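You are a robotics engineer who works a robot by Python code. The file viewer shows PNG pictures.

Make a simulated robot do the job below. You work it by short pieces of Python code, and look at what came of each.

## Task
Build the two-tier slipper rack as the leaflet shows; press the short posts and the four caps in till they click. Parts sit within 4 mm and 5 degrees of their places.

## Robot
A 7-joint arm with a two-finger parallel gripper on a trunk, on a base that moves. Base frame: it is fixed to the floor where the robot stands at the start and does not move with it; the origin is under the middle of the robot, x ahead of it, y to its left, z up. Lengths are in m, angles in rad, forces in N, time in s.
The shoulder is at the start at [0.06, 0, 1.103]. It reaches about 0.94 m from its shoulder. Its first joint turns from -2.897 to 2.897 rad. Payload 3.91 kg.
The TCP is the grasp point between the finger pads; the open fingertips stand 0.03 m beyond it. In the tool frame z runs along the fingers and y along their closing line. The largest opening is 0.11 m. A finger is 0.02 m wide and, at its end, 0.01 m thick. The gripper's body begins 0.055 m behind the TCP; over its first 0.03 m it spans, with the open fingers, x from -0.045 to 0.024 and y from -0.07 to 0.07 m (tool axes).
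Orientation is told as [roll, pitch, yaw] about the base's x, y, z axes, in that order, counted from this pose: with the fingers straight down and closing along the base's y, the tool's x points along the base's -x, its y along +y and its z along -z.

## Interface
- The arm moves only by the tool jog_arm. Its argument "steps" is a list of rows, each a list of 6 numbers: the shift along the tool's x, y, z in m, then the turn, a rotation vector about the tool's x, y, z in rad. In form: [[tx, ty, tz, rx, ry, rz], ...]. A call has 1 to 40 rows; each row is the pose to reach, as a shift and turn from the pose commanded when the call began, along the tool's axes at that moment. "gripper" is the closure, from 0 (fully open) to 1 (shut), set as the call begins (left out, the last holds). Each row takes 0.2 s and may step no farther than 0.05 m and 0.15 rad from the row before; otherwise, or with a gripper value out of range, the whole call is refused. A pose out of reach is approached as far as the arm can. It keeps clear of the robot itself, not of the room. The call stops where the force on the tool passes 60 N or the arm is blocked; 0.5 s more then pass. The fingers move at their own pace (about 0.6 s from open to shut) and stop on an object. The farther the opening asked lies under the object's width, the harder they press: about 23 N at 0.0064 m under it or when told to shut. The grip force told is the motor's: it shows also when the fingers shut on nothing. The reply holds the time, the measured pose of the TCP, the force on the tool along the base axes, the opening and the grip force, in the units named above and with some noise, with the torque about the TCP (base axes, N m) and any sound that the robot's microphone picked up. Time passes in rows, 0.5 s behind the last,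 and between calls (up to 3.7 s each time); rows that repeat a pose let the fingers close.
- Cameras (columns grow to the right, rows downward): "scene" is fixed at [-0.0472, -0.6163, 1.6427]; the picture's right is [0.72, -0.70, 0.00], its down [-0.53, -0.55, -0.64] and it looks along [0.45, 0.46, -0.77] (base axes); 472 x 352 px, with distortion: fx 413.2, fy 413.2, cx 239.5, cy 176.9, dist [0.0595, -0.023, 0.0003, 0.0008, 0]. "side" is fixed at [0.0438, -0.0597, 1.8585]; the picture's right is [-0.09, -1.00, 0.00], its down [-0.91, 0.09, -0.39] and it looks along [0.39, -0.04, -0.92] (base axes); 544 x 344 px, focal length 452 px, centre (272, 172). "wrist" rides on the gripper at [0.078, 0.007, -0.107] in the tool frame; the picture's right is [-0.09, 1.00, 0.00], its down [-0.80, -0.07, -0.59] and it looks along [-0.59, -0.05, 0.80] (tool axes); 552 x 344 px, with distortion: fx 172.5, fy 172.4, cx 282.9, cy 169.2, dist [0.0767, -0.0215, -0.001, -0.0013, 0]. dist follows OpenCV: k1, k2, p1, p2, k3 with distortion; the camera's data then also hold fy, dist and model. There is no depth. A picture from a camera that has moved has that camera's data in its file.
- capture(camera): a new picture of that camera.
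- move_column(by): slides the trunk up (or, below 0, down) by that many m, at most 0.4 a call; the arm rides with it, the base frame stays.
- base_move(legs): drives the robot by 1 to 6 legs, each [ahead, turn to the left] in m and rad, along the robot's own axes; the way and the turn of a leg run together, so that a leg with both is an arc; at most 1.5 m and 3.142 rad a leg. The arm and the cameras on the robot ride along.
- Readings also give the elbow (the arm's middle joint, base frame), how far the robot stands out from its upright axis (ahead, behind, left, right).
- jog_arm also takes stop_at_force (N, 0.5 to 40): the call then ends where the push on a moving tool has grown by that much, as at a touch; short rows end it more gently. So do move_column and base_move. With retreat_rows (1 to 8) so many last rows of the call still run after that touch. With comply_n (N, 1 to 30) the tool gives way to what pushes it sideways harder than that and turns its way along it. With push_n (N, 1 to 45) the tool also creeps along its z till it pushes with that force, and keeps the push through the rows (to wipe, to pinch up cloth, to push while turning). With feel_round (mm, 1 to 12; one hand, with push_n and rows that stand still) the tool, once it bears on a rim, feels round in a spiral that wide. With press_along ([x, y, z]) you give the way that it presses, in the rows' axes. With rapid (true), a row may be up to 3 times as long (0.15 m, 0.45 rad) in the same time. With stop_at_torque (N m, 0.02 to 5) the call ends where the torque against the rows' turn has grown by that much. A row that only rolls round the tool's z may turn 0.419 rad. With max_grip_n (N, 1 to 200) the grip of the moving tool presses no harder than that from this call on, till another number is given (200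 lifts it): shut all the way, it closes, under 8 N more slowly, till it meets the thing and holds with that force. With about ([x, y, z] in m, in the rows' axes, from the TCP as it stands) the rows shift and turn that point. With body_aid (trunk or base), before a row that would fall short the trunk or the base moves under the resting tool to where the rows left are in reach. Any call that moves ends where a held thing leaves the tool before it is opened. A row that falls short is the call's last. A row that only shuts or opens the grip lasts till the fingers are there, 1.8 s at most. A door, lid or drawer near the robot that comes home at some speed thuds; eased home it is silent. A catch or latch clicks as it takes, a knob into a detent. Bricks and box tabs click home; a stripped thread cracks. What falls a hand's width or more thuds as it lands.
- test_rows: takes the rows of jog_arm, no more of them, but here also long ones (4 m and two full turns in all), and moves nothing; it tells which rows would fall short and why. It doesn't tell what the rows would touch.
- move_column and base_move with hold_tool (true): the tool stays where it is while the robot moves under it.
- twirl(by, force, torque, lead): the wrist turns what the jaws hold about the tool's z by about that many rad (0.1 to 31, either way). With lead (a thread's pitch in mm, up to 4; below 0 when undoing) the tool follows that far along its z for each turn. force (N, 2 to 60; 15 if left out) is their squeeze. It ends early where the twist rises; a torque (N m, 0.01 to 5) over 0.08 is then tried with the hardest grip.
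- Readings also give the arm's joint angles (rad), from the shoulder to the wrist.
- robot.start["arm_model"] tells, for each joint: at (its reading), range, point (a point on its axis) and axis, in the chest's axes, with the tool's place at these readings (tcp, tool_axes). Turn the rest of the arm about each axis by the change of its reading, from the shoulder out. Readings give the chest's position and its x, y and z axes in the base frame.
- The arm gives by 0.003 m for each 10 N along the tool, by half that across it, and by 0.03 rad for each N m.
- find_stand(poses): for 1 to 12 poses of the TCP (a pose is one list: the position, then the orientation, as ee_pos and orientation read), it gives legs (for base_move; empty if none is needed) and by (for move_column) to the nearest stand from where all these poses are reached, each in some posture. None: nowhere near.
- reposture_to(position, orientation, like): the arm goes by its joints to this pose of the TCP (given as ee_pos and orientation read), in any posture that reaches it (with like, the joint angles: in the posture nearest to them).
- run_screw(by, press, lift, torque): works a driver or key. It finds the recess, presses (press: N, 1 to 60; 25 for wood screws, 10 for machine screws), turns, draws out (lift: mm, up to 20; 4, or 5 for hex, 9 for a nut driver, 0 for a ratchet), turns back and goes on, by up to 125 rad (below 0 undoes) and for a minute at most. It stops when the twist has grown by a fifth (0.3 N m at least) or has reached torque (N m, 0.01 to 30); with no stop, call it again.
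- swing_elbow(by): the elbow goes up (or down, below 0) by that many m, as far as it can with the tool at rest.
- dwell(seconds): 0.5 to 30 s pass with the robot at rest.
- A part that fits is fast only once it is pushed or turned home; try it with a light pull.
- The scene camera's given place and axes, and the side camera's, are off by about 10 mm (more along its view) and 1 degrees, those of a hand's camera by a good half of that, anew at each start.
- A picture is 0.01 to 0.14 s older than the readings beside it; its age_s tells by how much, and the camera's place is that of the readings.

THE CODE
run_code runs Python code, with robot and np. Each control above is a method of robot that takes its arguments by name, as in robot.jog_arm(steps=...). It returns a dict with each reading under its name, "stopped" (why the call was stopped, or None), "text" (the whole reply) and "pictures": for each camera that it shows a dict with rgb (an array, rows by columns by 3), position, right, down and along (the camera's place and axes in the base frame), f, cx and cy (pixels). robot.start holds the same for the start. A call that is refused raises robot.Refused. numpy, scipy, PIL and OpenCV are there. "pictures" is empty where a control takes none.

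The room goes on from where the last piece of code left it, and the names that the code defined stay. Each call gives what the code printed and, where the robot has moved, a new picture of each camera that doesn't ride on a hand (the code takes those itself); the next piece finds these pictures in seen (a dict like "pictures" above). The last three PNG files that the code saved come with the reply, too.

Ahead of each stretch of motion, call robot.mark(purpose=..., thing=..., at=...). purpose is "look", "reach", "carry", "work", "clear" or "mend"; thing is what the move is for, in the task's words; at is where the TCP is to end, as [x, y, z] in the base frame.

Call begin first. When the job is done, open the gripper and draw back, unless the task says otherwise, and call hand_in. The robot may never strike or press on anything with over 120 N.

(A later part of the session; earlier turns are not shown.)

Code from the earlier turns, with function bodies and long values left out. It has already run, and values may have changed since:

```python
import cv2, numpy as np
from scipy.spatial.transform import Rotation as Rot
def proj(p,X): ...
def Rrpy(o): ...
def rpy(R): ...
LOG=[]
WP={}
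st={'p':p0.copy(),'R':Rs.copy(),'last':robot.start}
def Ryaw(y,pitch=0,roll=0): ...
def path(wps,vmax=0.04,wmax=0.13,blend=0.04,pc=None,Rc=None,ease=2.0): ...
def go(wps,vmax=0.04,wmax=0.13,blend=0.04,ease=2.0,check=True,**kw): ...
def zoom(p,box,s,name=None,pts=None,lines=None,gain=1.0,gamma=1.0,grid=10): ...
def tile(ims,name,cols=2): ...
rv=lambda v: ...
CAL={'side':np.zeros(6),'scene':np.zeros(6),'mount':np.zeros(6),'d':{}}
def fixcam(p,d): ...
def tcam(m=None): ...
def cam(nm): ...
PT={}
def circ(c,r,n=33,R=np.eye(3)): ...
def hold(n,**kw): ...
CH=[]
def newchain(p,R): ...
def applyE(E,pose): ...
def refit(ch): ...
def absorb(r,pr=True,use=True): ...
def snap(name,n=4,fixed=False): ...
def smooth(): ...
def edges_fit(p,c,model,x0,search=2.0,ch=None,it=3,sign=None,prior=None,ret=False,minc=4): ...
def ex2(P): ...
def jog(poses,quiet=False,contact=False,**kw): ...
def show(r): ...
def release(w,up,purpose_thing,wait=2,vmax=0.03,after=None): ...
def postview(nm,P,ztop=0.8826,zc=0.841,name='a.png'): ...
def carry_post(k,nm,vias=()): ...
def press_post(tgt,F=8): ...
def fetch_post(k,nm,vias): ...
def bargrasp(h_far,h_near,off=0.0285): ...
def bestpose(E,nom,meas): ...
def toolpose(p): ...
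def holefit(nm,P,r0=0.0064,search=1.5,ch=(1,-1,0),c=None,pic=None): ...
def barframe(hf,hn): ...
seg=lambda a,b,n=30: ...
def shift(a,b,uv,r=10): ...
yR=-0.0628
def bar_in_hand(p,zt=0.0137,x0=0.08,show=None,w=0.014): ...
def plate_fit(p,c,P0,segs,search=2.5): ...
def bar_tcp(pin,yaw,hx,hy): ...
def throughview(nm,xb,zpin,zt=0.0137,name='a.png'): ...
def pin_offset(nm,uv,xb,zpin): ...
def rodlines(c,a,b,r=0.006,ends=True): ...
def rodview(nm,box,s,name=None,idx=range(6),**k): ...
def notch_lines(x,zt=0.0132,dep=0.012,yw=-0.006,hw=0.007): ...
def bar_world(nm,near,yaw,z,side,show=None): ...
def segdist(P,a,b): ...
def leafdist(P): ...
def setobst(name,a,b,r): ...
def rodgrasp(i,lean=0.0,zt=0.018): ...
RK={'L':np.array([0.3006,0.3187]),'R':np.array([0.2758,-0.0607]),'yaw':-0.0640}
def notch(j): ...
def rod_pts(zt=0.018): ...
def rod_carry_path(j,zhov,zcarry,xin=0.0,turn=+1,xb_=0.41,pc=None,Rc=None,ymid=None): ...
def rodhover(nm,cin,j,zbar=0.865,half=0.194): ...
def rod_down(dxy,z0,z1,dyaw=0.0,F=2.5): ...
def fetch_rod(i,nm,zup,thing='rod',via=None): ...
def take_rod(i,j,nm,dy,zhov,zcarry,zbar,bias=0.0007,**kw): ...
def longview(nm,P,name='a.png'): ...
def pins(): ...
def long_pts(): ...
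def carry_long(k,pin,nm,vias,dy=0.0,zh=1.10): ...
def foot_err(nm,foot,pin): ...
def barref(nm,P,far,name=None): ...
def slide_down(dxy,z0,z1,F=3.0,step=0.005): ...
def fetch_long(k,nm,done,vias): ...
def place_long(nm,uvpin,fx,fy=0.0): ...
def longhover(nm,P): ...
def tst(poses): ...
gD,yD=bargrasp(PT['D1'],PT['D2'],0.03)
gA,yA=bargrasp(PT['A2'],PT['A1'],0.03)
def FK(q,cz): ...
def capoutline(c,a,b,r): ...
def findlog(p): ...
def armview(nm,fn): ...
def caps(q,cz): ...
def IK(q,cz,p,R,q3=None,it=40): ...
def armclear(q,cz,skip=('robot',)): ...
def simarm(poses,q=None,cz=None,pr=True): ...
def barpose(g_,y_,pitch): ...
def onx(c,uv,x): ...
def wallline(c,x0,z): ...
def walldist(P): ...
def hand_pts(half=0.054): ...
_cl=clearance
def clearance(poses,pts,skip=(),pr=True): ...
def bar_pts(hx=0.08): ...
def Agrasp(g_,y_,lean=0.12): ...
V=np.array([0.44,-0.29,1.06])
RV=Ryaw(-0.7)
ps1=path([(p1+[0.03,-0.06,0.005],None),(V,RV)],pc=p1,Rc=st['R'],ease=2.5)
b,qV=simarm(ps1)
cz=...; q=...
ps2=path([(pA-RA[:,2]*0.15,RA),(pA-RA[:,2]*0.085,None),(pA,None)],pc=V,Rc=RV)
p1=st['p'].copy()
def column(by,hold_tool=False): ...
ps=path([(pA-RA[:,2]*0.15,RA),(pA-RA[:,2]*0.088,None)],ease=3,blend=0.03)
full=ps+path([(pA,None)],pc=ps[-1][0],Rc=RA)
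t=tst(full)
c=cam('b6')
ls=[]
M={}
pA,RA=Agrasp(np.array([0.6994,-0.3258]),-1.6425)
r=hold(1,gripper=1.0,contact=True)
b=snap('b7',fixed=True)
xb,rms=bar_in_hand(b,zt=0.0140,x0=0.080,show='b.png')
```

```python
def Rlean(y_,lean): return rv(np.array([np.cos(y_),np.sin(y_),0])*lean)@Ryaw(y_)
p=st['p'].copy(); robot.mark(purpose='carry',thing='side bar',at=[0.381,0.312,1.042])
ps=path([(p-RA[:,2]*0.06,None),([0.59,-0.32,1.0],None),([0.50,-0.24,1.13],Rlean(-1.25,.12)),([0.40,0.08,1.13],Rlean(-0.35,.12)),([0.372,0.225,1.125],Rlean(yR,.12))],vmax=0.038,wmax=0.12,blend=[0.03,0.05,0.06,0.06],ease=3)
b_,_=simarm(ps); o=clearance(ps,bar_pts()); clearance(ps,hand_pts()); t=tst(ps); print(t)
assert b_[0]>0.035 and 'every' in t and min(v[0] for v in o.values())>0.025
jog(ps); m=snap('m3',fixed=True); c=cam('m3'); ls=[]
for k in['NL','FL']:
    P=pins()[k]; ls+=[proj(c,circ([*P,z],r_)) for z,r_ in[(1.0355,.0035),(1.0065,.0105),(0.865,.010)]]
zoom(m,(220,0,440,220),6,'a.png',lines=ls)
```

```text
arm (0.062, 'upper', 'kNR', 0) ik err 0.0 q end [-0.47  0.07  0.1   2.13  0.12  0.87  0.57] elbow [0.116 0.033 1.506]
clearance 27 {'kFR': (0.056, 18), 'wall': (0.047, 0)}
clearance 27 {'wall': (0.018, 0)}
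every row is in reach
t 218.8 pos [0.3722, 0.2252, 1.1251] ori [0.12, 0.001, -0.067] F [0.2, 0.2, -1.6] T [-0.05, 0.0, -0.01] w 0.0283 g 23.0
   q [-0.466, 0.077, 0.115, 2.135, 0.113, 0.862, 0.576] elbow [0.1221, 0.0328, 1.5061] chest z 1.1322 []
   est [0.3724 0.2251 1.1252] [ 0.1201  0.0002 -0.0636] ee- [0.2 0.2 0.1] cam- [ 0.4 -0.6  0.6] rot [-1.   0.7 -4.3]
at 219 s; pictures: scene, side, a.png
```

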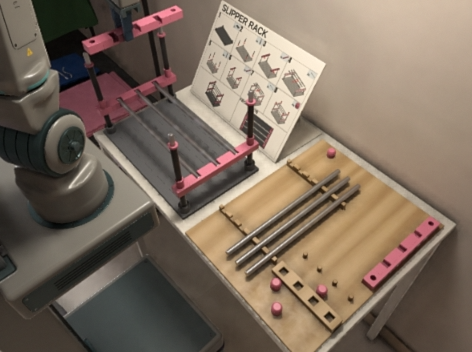

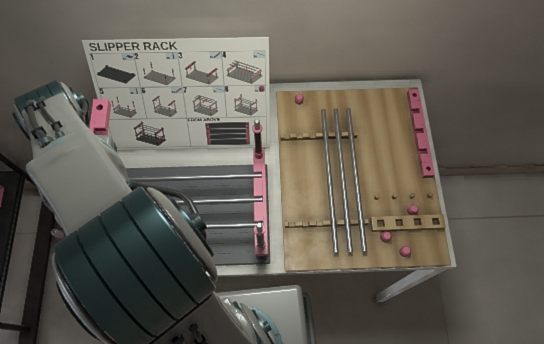

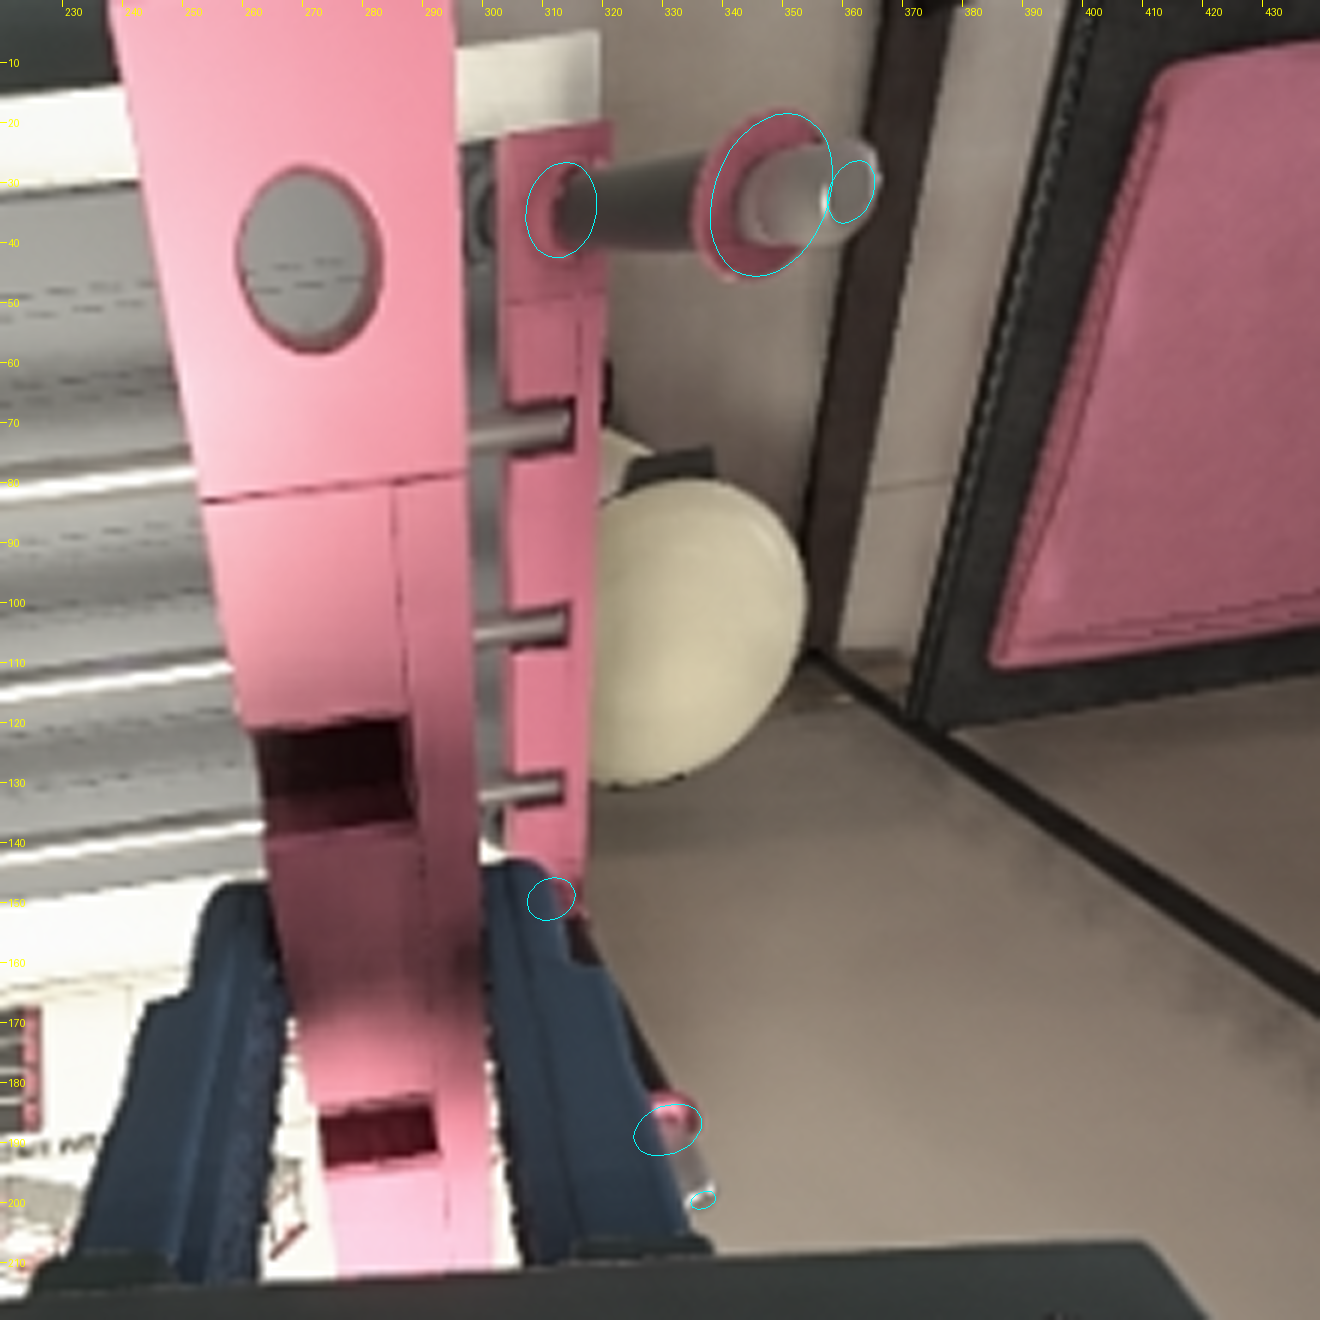

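```python
def bar_pose_fit(p,x0,side,show=None,srch=(2.0,1.2,1.0)):
    """bar in the tool frame: near hole's top centre, roll about x, yaw about z; side=+1: notches open to tool +y"""
    tc=tcam()
    def fr(x): return np.array(x[:3]),rv([0,0,x[4]])@rv([x[3],0,0])@rv([0,x[5],0])
    def model(x):
        o,Rb=fr(x); T=lambda a,b,n=20:seg(a,b,n)@Rb.T+o
        cs=[circ([0,0,0],.0066,41)@Rb.T+o]
        cs+=[T([.012,s*.014,0],[-.04,s*.014,0]) for s in(1,-1)]+[T([-.122,s*.014,0],[-.135,s*.014,0],8) for s in(1,-1)]
        cs+=[T([xx,-.004*side,0],[xx,.012*side,0],12) for xx in(-.0429,-.0569,-.1028,-.1168)]
        return cs
    x=np.array(x0,float)
    for s in srch: x,rms=edges_fit(p,tc,model,x,search=s,ch=(1,0,0),minc=3,prior=[.01,.01,.003,.1,.02,.01])
    o,Rb=fr(x)
    if show: zoom(p,(230,10,320,215),7,show,lines=[proj(tc,c_) for c_ in model(x)+[circ([0,0,.02],.0066,41)@Rb.T+o]])
    return x,rms,o,Rb
Rrel=Rlean(0,.12).T@Ryaw(0); print(Rot.from_matrix(Rrel).as_rotvec())
xa,rms,oa,Rba=bar_pose_fit(m,[0.080,0.0008,0.0145,0.10,0,0],-1,'a.png'); print(xa,rms)
print('at grasp',bar_pose_fit(WP['b7'],[0.080,0.0008,0.0145,0.10,0,0],-1)[:2])
print('first bar',bar_pose_fit(WP['m2'],[0.080,0.0,0.0137,0.0,0,0],-1)[:2])
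ims=[]
for k in['NL','FL']:
    P=pins()[k]; ls=[proj(c,circ([*P,z],r_)) for z,r_ in[(1.0355,.0035),(1.032,.0057),(1.0065,.0105)]]; uv=ls[0].mean(0)
    ims.append(zoom(m,(uv[0]-28,uv[1]-22,uv[0]+12,uv[1]+18),18,lines=ls,grid=5,gamma=.8))
tile(ims,'b.png')
for nm,k in[('a_l2g','FL'),('a_l3g','NL'),('a_l4g','FR'),('a_l4','NR')]: print(nm,proj(cam(nm),[*pins()[k],1.0355]))
```

```text
[0.12 0.   0.  ]
[ 0.0799  0.0006  0.0168  0.0718 -0.0018  0.0087] 0.31097579927848484
at grasp (array([ 0.0799,  0.0006,  0.0182,  0.1197, -0.0021, -0.009 ]), np.float64(0.32395423064626644))
first bar (array([ 0.08  ,  0.0001,  0.015 , -0.0139,  0.0062,  0.0024]), np.float64(0.30056558174573017))
a_l2g [[284.6546 141.5967]]
a_l3g [[284.3814 142.917 ]]
a_l4g [[282.8569 140.2086]]
a_l4 [[282.5499 142.2363]]
at 219 s; pictures: a.png, b.png
```

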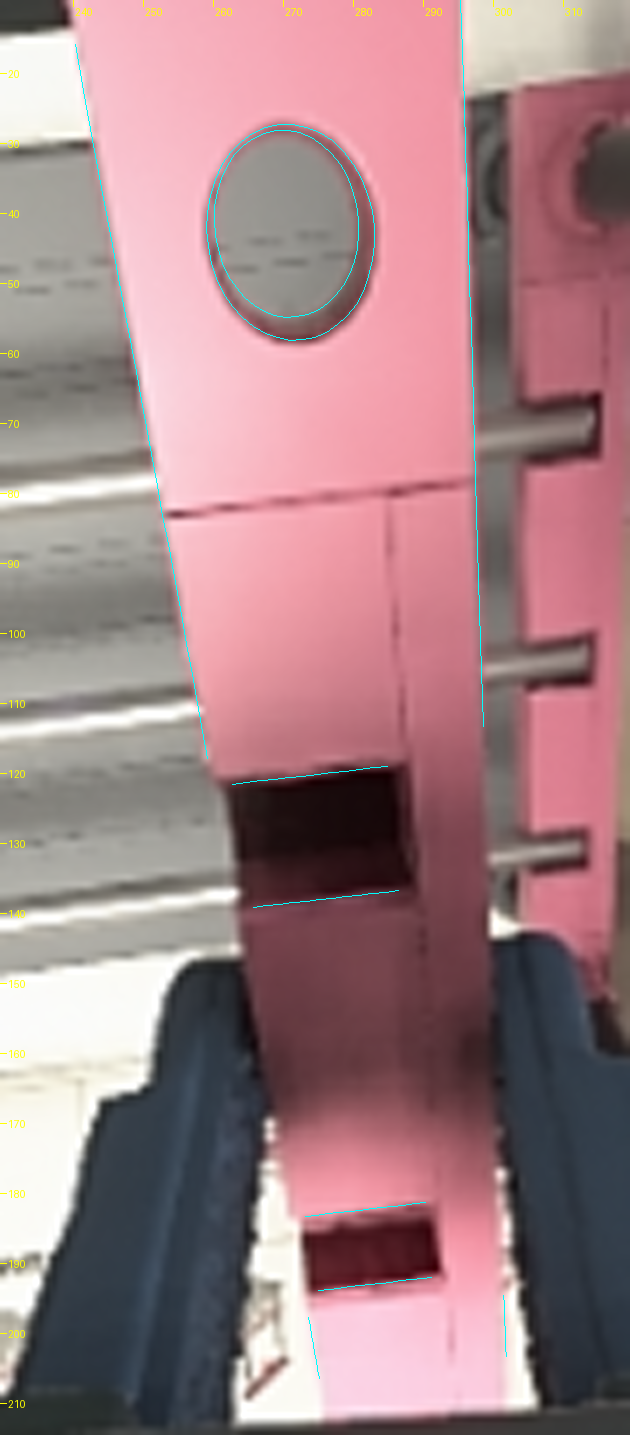

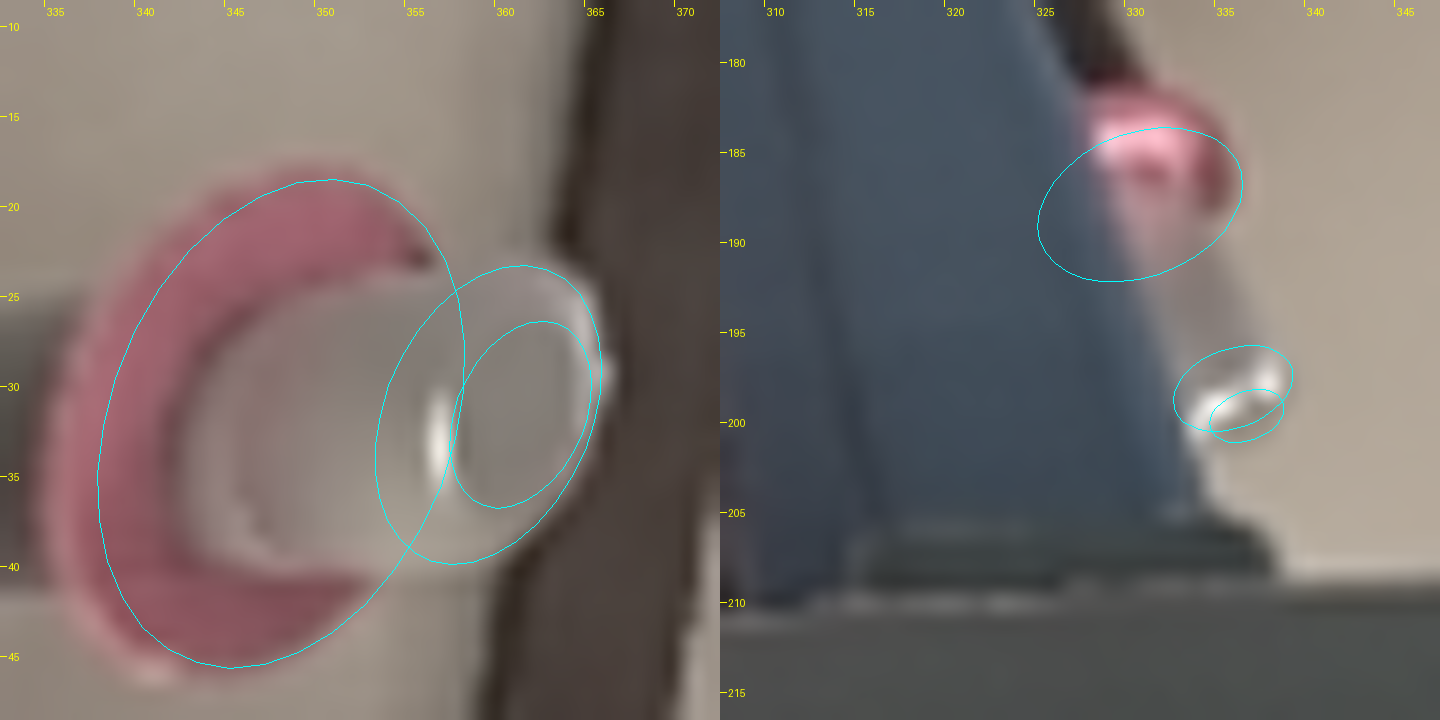

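```python
lean=0.06; Rt_=Rlean(yR+0.002,lean); hb=np.array([0.0800,-0.0006,0.0357])
T=np.array([*pins()['NL'],1.0355+0.006])-Rt_@hb; print(T)
go([(T+[0,0,0.022],Rt_),(T,None)],vmax=0.025,blend=0.015)
h=snap('hb5',fixed=True)
def upper_view(nm,x0,side,pinsk):
    h=WP[nm]; xa,rms,oa,Rba=bar_pose_fit(h,x0,side); t,R=toolpose(h); c=cam(nm); tc=tcam(); print('in hand',xa,round(rms,2),'tool',t,rpy(R))
    Rw=R@Rba; print('bar rpy',rpy(Rw)); near=t+R@(oa+Rba@[0,0,.02]); far=t+R@(oa+Rba@[-.2195,0,.02]); print('near hole',near,pins()[pinsk[0]],'far hole',far,pins()[pinsk[1]])
    ls=[proj(tc,circ([0,0,z],.0066,41)@Rba.T+oa) for z in(0,.02)]+[proj(c,circ([near[0],near[1],1.0355],.0035))]; uv=ls[0].mean(0)
    print('pin on axis would be at',proj(c,[near[0],near[1],1.0355]))
    zoom(h,(uv[0]-22,uv[1]-24,uv[0]+22,uv[1]+24),20,'a.png',lines=ls,grid=5)
    ims=[]
    for key in['side','scene']:
        cc=fixcam(h[key],CAL[key])
        for dx,k in[(0,pinsk[0]),(-0.2195,pinsk[1])]:
            P=pins()[k]; ls=[proj(cc,(circ([dx,0,0],.0066)@Rba.T+oa)@R.T+t),proj(cc,circ([P[0],P[1],1.0065],.0105)),proj(cc,circ([P[0],P[1],1.0355],.0035))]; uv=ls[2].mean(0)
            if 0<uv[0]<h[key]['rgb'].shape[1] and uv[1]>0: ims.append(zoom(h[key],(uv[0]-20,uv[1]-20,uv[0]+20,uv[1]+20),14,lines=ls,gamma=.7))
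    tile(ims,'b.png'); return near,far
near,far=upper_view('hb5',[0.080,0.0006,0.016,0.06,0,0],-1,('NL','FL'))
```

```text
[0.3804 0.3123 1.0772]
t 220.7 pos [0.3799, 0.3137, 1.0772] ori [0.061, -0.002, -0.062] F [0.4, 0.4, -0.7] T [-0.01, 0.04, 0.02] w 0.0283 g 23.4
   q [-0.614, 0.307, 0.164, 1.983, -0.012, 0.808, 0.84] elbow [0.1767, 0.0932, 1.4803] chest z 1.1322 []
   est [0.3805 0.3125 1.0772] [ 0.0601 -0.0003 -0.0612] ee- [-0.5  1.4  0. ] cam- [ 0.6 -0.1  0.1] rot [ 0.7 -1.3 -2.4]
in hand [0.0798 0.0006 0.017  0.0708 0.0009 0.0065] 0.3 tool [0.3806 0.3128 1.0772] [ 0.0607 -0.0013 -0.0632]
bar rpy [-0.01    0.0053 -0.0642]
near hole [0.3009 0.3192 1.0402] [0.3006 0.3187] far hole [0.5199 0.3052 1.0391] [0.5197 0.3047]
pin on axis would be at [[270.5723  41.9709]]
at 221 s; pictures: scene, side, a.png, b.png
```

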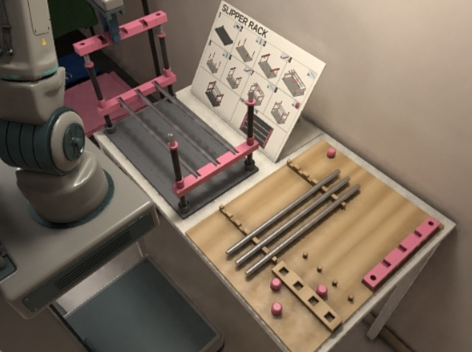

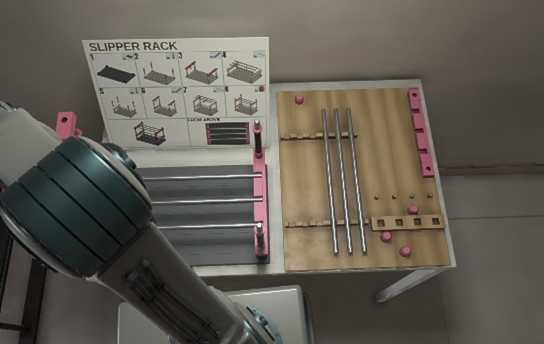

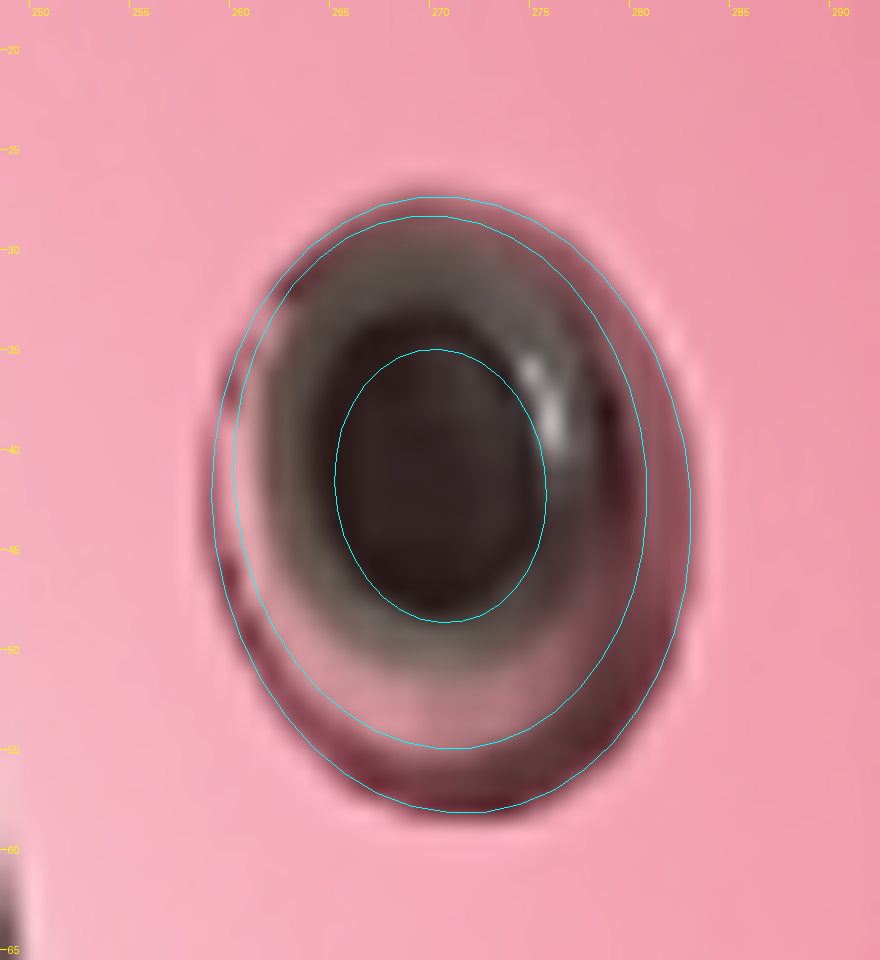

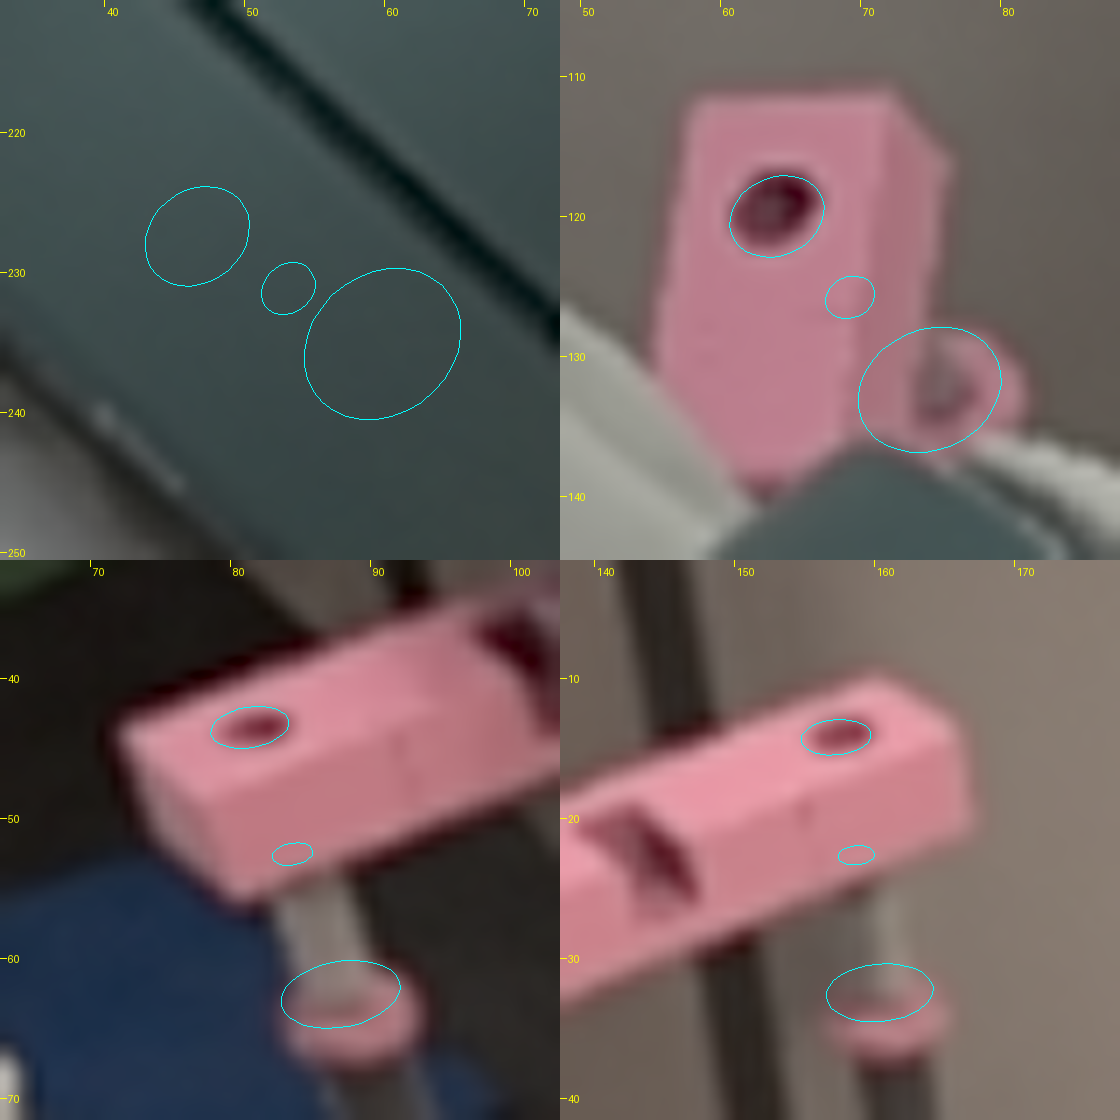

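```python
r=slide_down([-0.0007,-0.0007],1.074,1.037,F=3.0,step=0.0045)
h=snap('hb6',fixed=True)
tile([zoom(h['scene'],(60,0,185,110),8,gamma=.8),zoom(h,(235,10,315,120),8)],'a.png')
print(bar_pose_fit(h,[0.080,0.0006,0.016,0.06,0,0],-1)[:2])
```

```text
t 223.2 pos [0.3787, 0.3129, 1.0412] ori [0.061, -0.002, -0.062] F [0.0, 0.0, 1.5] T [-0.02, 0.0, 0.02] w 0.0281 g 22.8
   q [-0.623, 0.365, 0.159, 2.023, -0.026, 0.712, 0.848] elbow [0.1963, 0.1053, 1.4756] chest z 1.1321 ["stopped in row 9: the force on the tool changed by as much as was asked; the commanded pose now lies on the row's line, as far along as the tool got"]
   est [0.3798 0.3118 1.0409] [ 0.0601 -0.0003 -0.0612] ee- [-1.1  1.1  0.3] cam- [-0.5  1.5 -0.3] rot [ 1.4 -1.6 -0.7]
(array([ 0.0799,  0.0003,  0.0165,  0.0189, -0.0004,  0.005 ]), np.float64(0.34321306301030374))
at 223 s; pictures: scene, side, a.png
```

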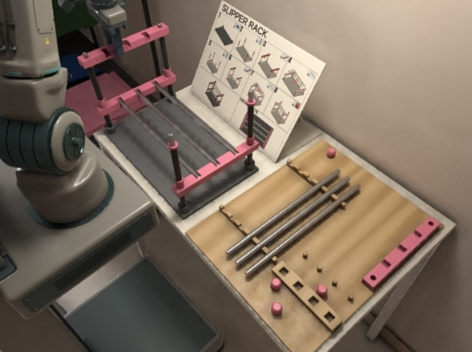

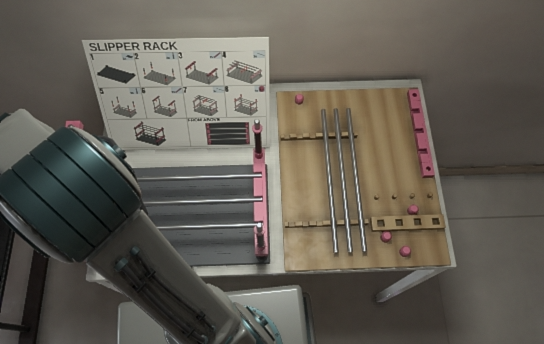

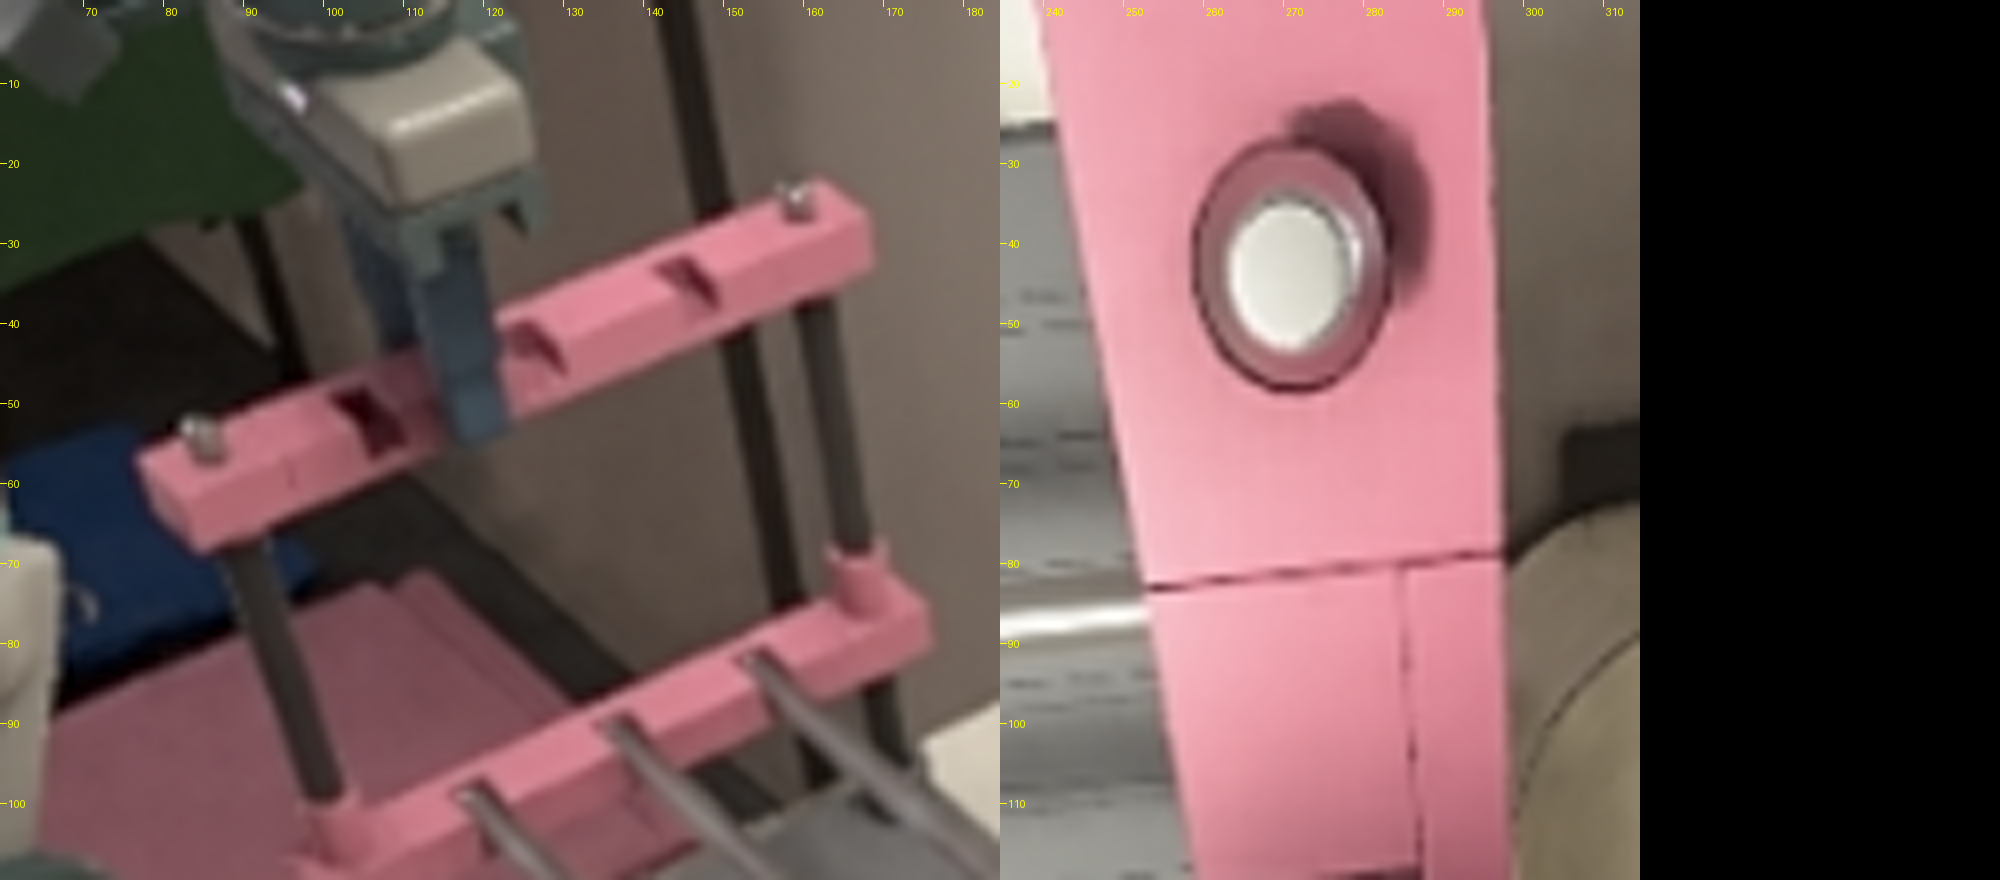

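```python
release(0.044,0.055,'side bar'); snap('a_b3',fixed=True)
setobst('upL',[.283,.3205,1.017],[.539,.304,1.017],.017)
robot.mark(purpose='reach',thing='side bar',at=[*gD,0.7995])
ps=path([([0.42,-0.14,1.105],Ryaw(yD)),([gD[0],gD[1],0.96],None),([*gD,0.888],None)],vmax=0.042,blend=[0.10,0.035],ease=3)
full=ps+path([([*gD,0.7995],None)],pc=ps[-1][0],Rc=ps[-1][1]); b_,_=simarm(full); o=clearance(full,hand_pts()); t=tst(full); print(t)
assert b_[0]>0.035 and 'every' in t
jog(ps); b=snap('b8',fixed=True); c=cam('b8'); ls=[]; M={}
for k in ['D1','D2']:
    x,rms,uv=holefit('b8',PT[k],ch=(1,0,0),search=2.5); print(k,x,round(rms,2),uv,PT[k]); ls.append(proj(c,circ([x[0],x[1],PT[k][2]],x[2]))); M[k]=np.array([x[0],x[1],PT[k][2]])
print(bargrasp(M['D1'],M['D2'],0.03),gD,yD,toolpose(b)[0]-st['p'],rpy(toolpose(b)[1]))
zoom(b,(200,0,400,225),5,'a.png',lines=ls)
xl2,rl,_=bar_world('a_b3',RK['L'],RK['yaw'],1.027,-1,'b.png'); print(xl2,rl)
```

```text
t 224.9 pos [0.3803, 0.3127, 1.0957] ori [0.06, 0.0, -0.06] F [-0.9, -0.1, 0.1] T [0.0, -0.01, 0.02] w 0.0439 g 0.1
   q [-0.614, 0.279, 0.166, 1.963, -0.009, 0.857, 0.84] elbow [0.1704, 0.0882, 1.4852] chest z 1.1321 []
   est [0.3799 0.312  1.0958] [ 0.06   -0.0003 -0.0613] ee- [ 0.5  0.9 -0.2] cam- [ 0.3  1.  -0.5] rot [-0.5 -0.1  0.6]
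arm (0.095, 'upper', 'kNR', 30) ik err 0.0 q end [ 0.73  1.4  -0.26  0.76  0.3   1.01 -0.88] elbow [ 0.337 -0.261  1.16 ]
clearance 31 {'upL': (0.034, 1)}
every row is in reach
t 230.6 pos [0.5326, -0.5081, 0.8879] ori [0.004, -0.002, -0.058] F [-0.7, 0.0, 1.0] T [0.04, 0.0, -0.01] w 0.0439 g 0.0
   q [0.731, 1.227, -0.229, 0.855, 0.248, 1.082, -0.869] elbow [0.3287, -0.2536, 1.2265] chest z 1.1322 []
   est [ 0.5334 -0.5089  0.8879] [ 0.0004 -0.0004 -0.0593] ee- [-0.5  1.  -0.1] cam- [2.4 0.4 0.1] rot [ 3.7 -2.3  1.5]
D1 [ 0.6733 -0.5175  0.0063] 0.08 [289.4347 200.0197] [ 0.6728 -0.5174  0.7852]
D2 [ 0.453  -0.5043  0.0067] 0.17 [274.0191  37.9327] [ 0.4532 -0.5043  0.7851]
(array([ 0.5332, -0.5091]), np.float64(-0.059832528052196875)) [ 0.5331 -0.5091] -0.059629357487701234 [0.0005 0.0006 0.0001] [ 0.0038 -0.0021 -0.0582]
[ 0.3008  0.3182 -0.0625] 0.2972210017539442
at 231 s; pictures: scene, side, a.png, b.png
```

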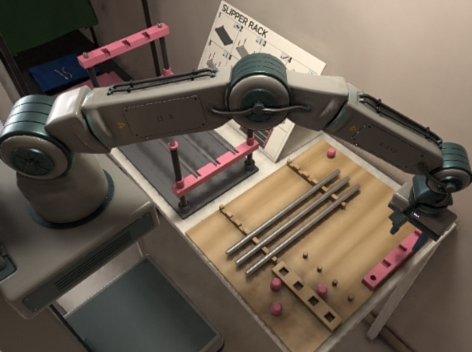

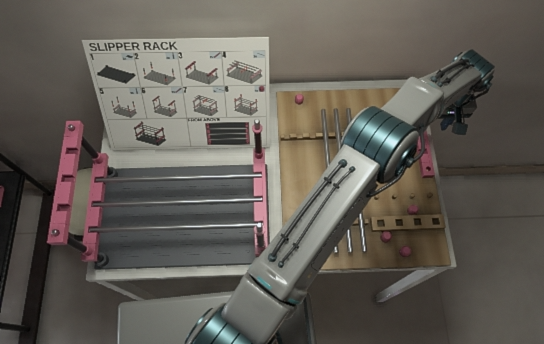

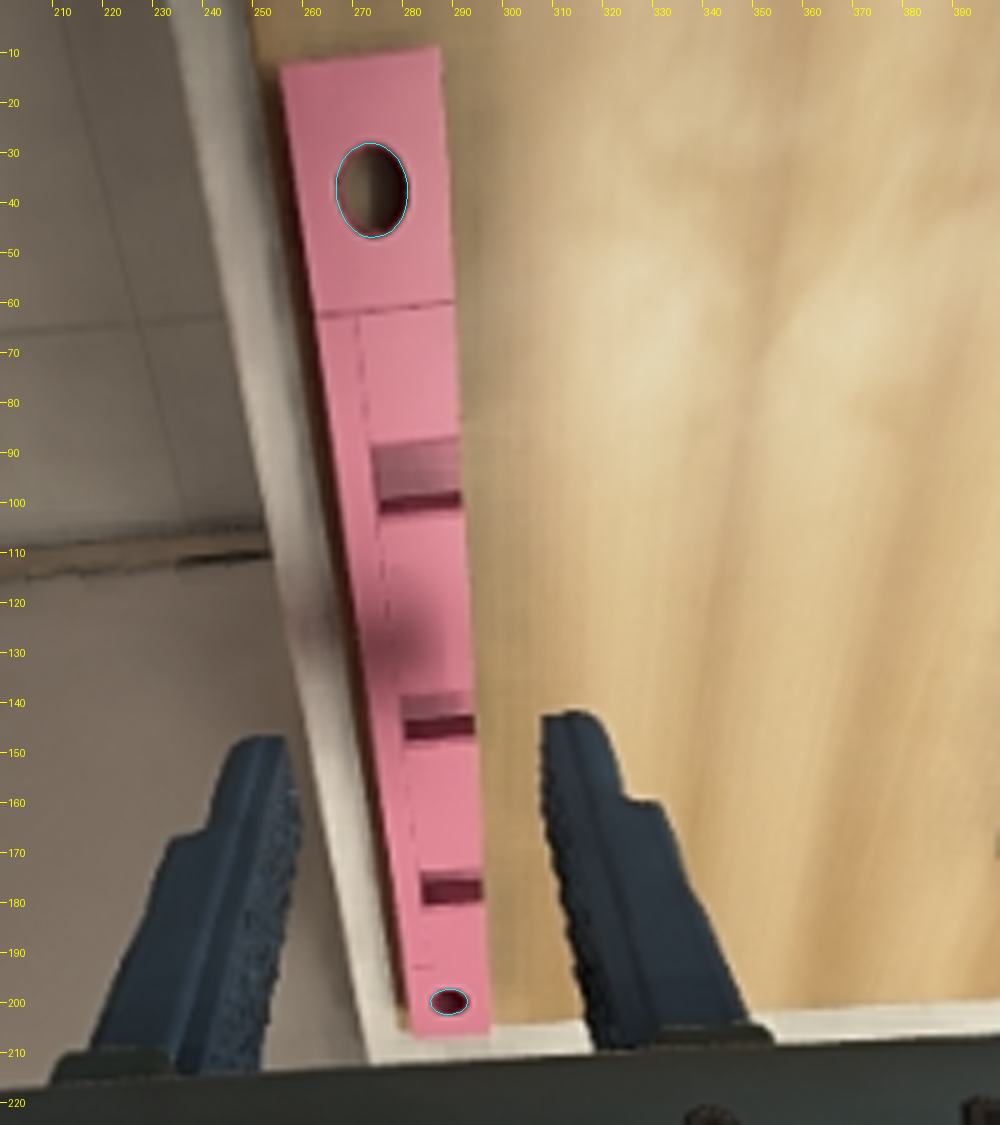

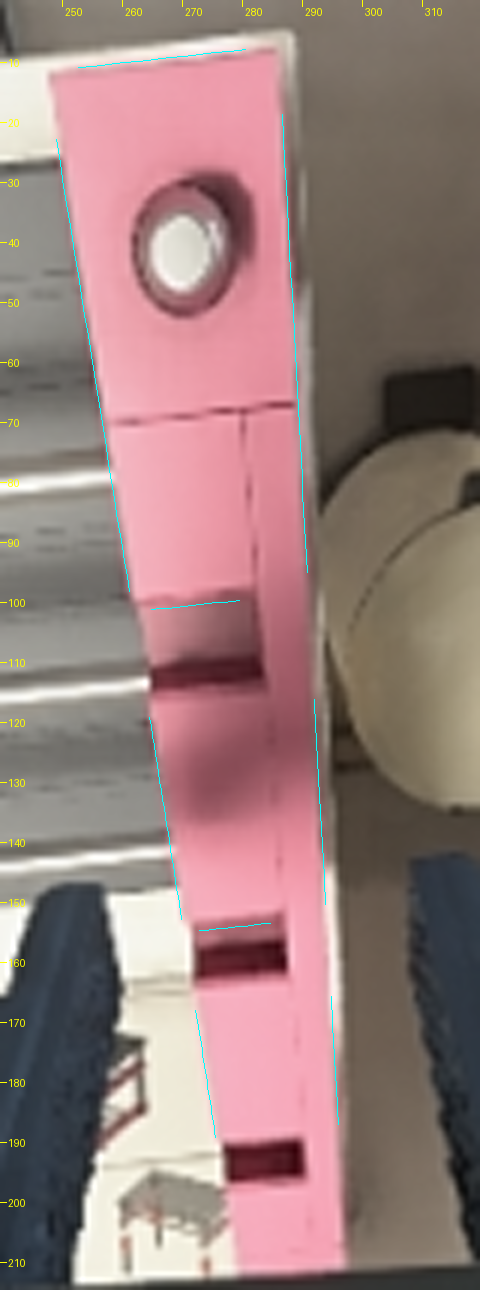

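```python
setobst('robot',[.06,0,.9],[.06,0,1.15],.10)
g=st['p'][:2]+[-0.0006,-0.0008]
r=go([([*g,0.7995],Ryaw(yD-0.001))],vmax=0.022,ease=2.5)
assert r['stopped'] is None and np.linalg.norm(r['wrist_force'])<3
r=hold(1,gripper=1.0,contact=True); assert 0.025<r['width']<0.029
b=snap('b9'); xd,rms,od,Rbd=bar_pose_fit(b,[0.080,0,0.0137,0,0,0],1); print('in hand',xd,rms,toolpose(b)[0])
Rt_=Ryaw(yR); T=np.array([*pins()['NR'],1.0355+0.006])-Rt_@[xd[0],xd[1],0.0342]; print(T)
robot.mark(purpose='carry',thing='side bar',at=[T[0],T[1],1.04])
p=st['p'].copy()
ps=path([(p+[0,0,0.07],None),([0.44,-0.27,1.115],Rt_),(T+[0,0,0.04],None),(T,None)],blend=[0.04,0.08,0.025],vmax=0.038,ease=3)
b_,_=simarm(ps); o=clearance(ps[:-3],bar_pts()); clearance(ps,hand_pts()); t=tst(ps+[(T-[0,0,.04],Rt_)]); print(t)
assert b_[0]>0.035 and 'every' in t and min([v[0] for v in o.values()]+[1])>0.018
jog(ps); h=snap('hb7',fixed=True)
near,far=upper_view('hb7',xd,1,('NR','FR'))
```

```text
t 232.2 pos [0.5332, -0.5092, 0.8178] ori [0.015, -0.006, -0.057] F [-1.7, 2.1, 33.1] T [0.95, 0.17, 0.02] w 0.0446 g 1.0
   q [0.756, 1.384, -0.206, 0.737, 0.253, 1.049, -0.867] elbow [0.3303, -0.2623, 1.1698] chest z 1.1326 []
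   est [ 0.5331 -0.5101  0.8027] [-0.0024 -0.0008 -0.0602] ee- [ 0.4  0.5 18.3] cam- [ 1.5 -0.8 18.3] rot [14.9 -6.7  3.2]
Traceback (most recent call last):
  File "code77", line 5, in <module>
    assert r['stopped'] is None and np.linalg.norm(r['wrist_force'])<3
           ^^^^^^^^^^^^^^^^^^^^^^^^^^^^^^^^^^^^^^^^^^^^^^^^^^^^^^^^^^^
AssertionError
at 232 s; pictures: scene, side
```

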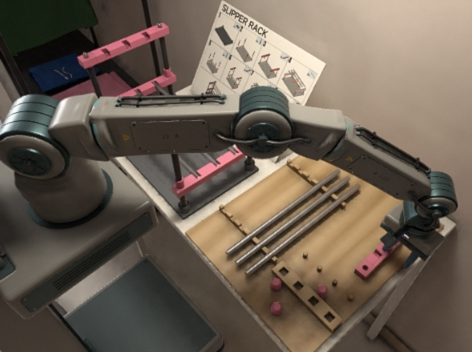

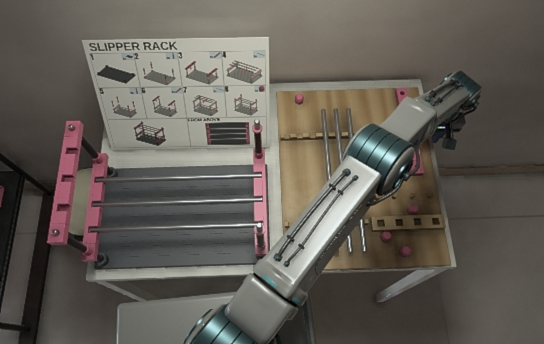

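```python
print(st['last']['text'])
CH[-1]['s']=CH[-1]['s'][:-2]; refit(CH[-1]); st['p'],st['R']=applyE(CH[-1]['E'],CH[-1]['nom']); print(st['p'],rpy(st['R']))
x=snap('x1',fixed=True); x['tp']=st['meas']
zoom(x,(170,0,420,225),5,'a.png')
tile([zoom(WP['b8']['scene'],(300,180,472,340),5),zoom(x['scene'],(300,180,472,340),5)],'b.png')
tile([zoom(WP['b8']['side'],(270,70,480,280),4),zoom(x['side'],(270,70,480,280),4)],'c.png')
```

```text
time_s: 232.2
ee_pos: [0.5332, -0.5092, 0.8178]
orientation: [0.015, -0.006, -0.057]
wrist_force: [-1.7, 2.1, 33.1]
wrist_torque: [0.95, 0.17, 0.02]
width: 0.0446
grip_force: 1.0
joint angles: [0.756, 1.384, -0.206, 0.737, 0.253, 1.049, -0.867]
elbow: [0.3303, -0.2623, 1.1698]
joints allow a turn about the tool's z of: [4.014, -2.443]
trunk travel left (down, up): [-0.577, 0.033]
robot x, y, heading: [0.0024, -0.0001, 0.005]
stands out: [0.587, 0.25, 0.258, 0.57]
chest position: [-0.0017, 0.0018, 1.1326]
chest axes: [[1.0, -0.0001, 0.0021], [0.0001, 1.0, -0.0019], [-0.0021, 0.0019, 1.0]]
[ 0.5328 -0.5097  0.7995] [ 0.      0.     -0.0606]
at 232 s; pictures: a.png, b.png, c.png
```

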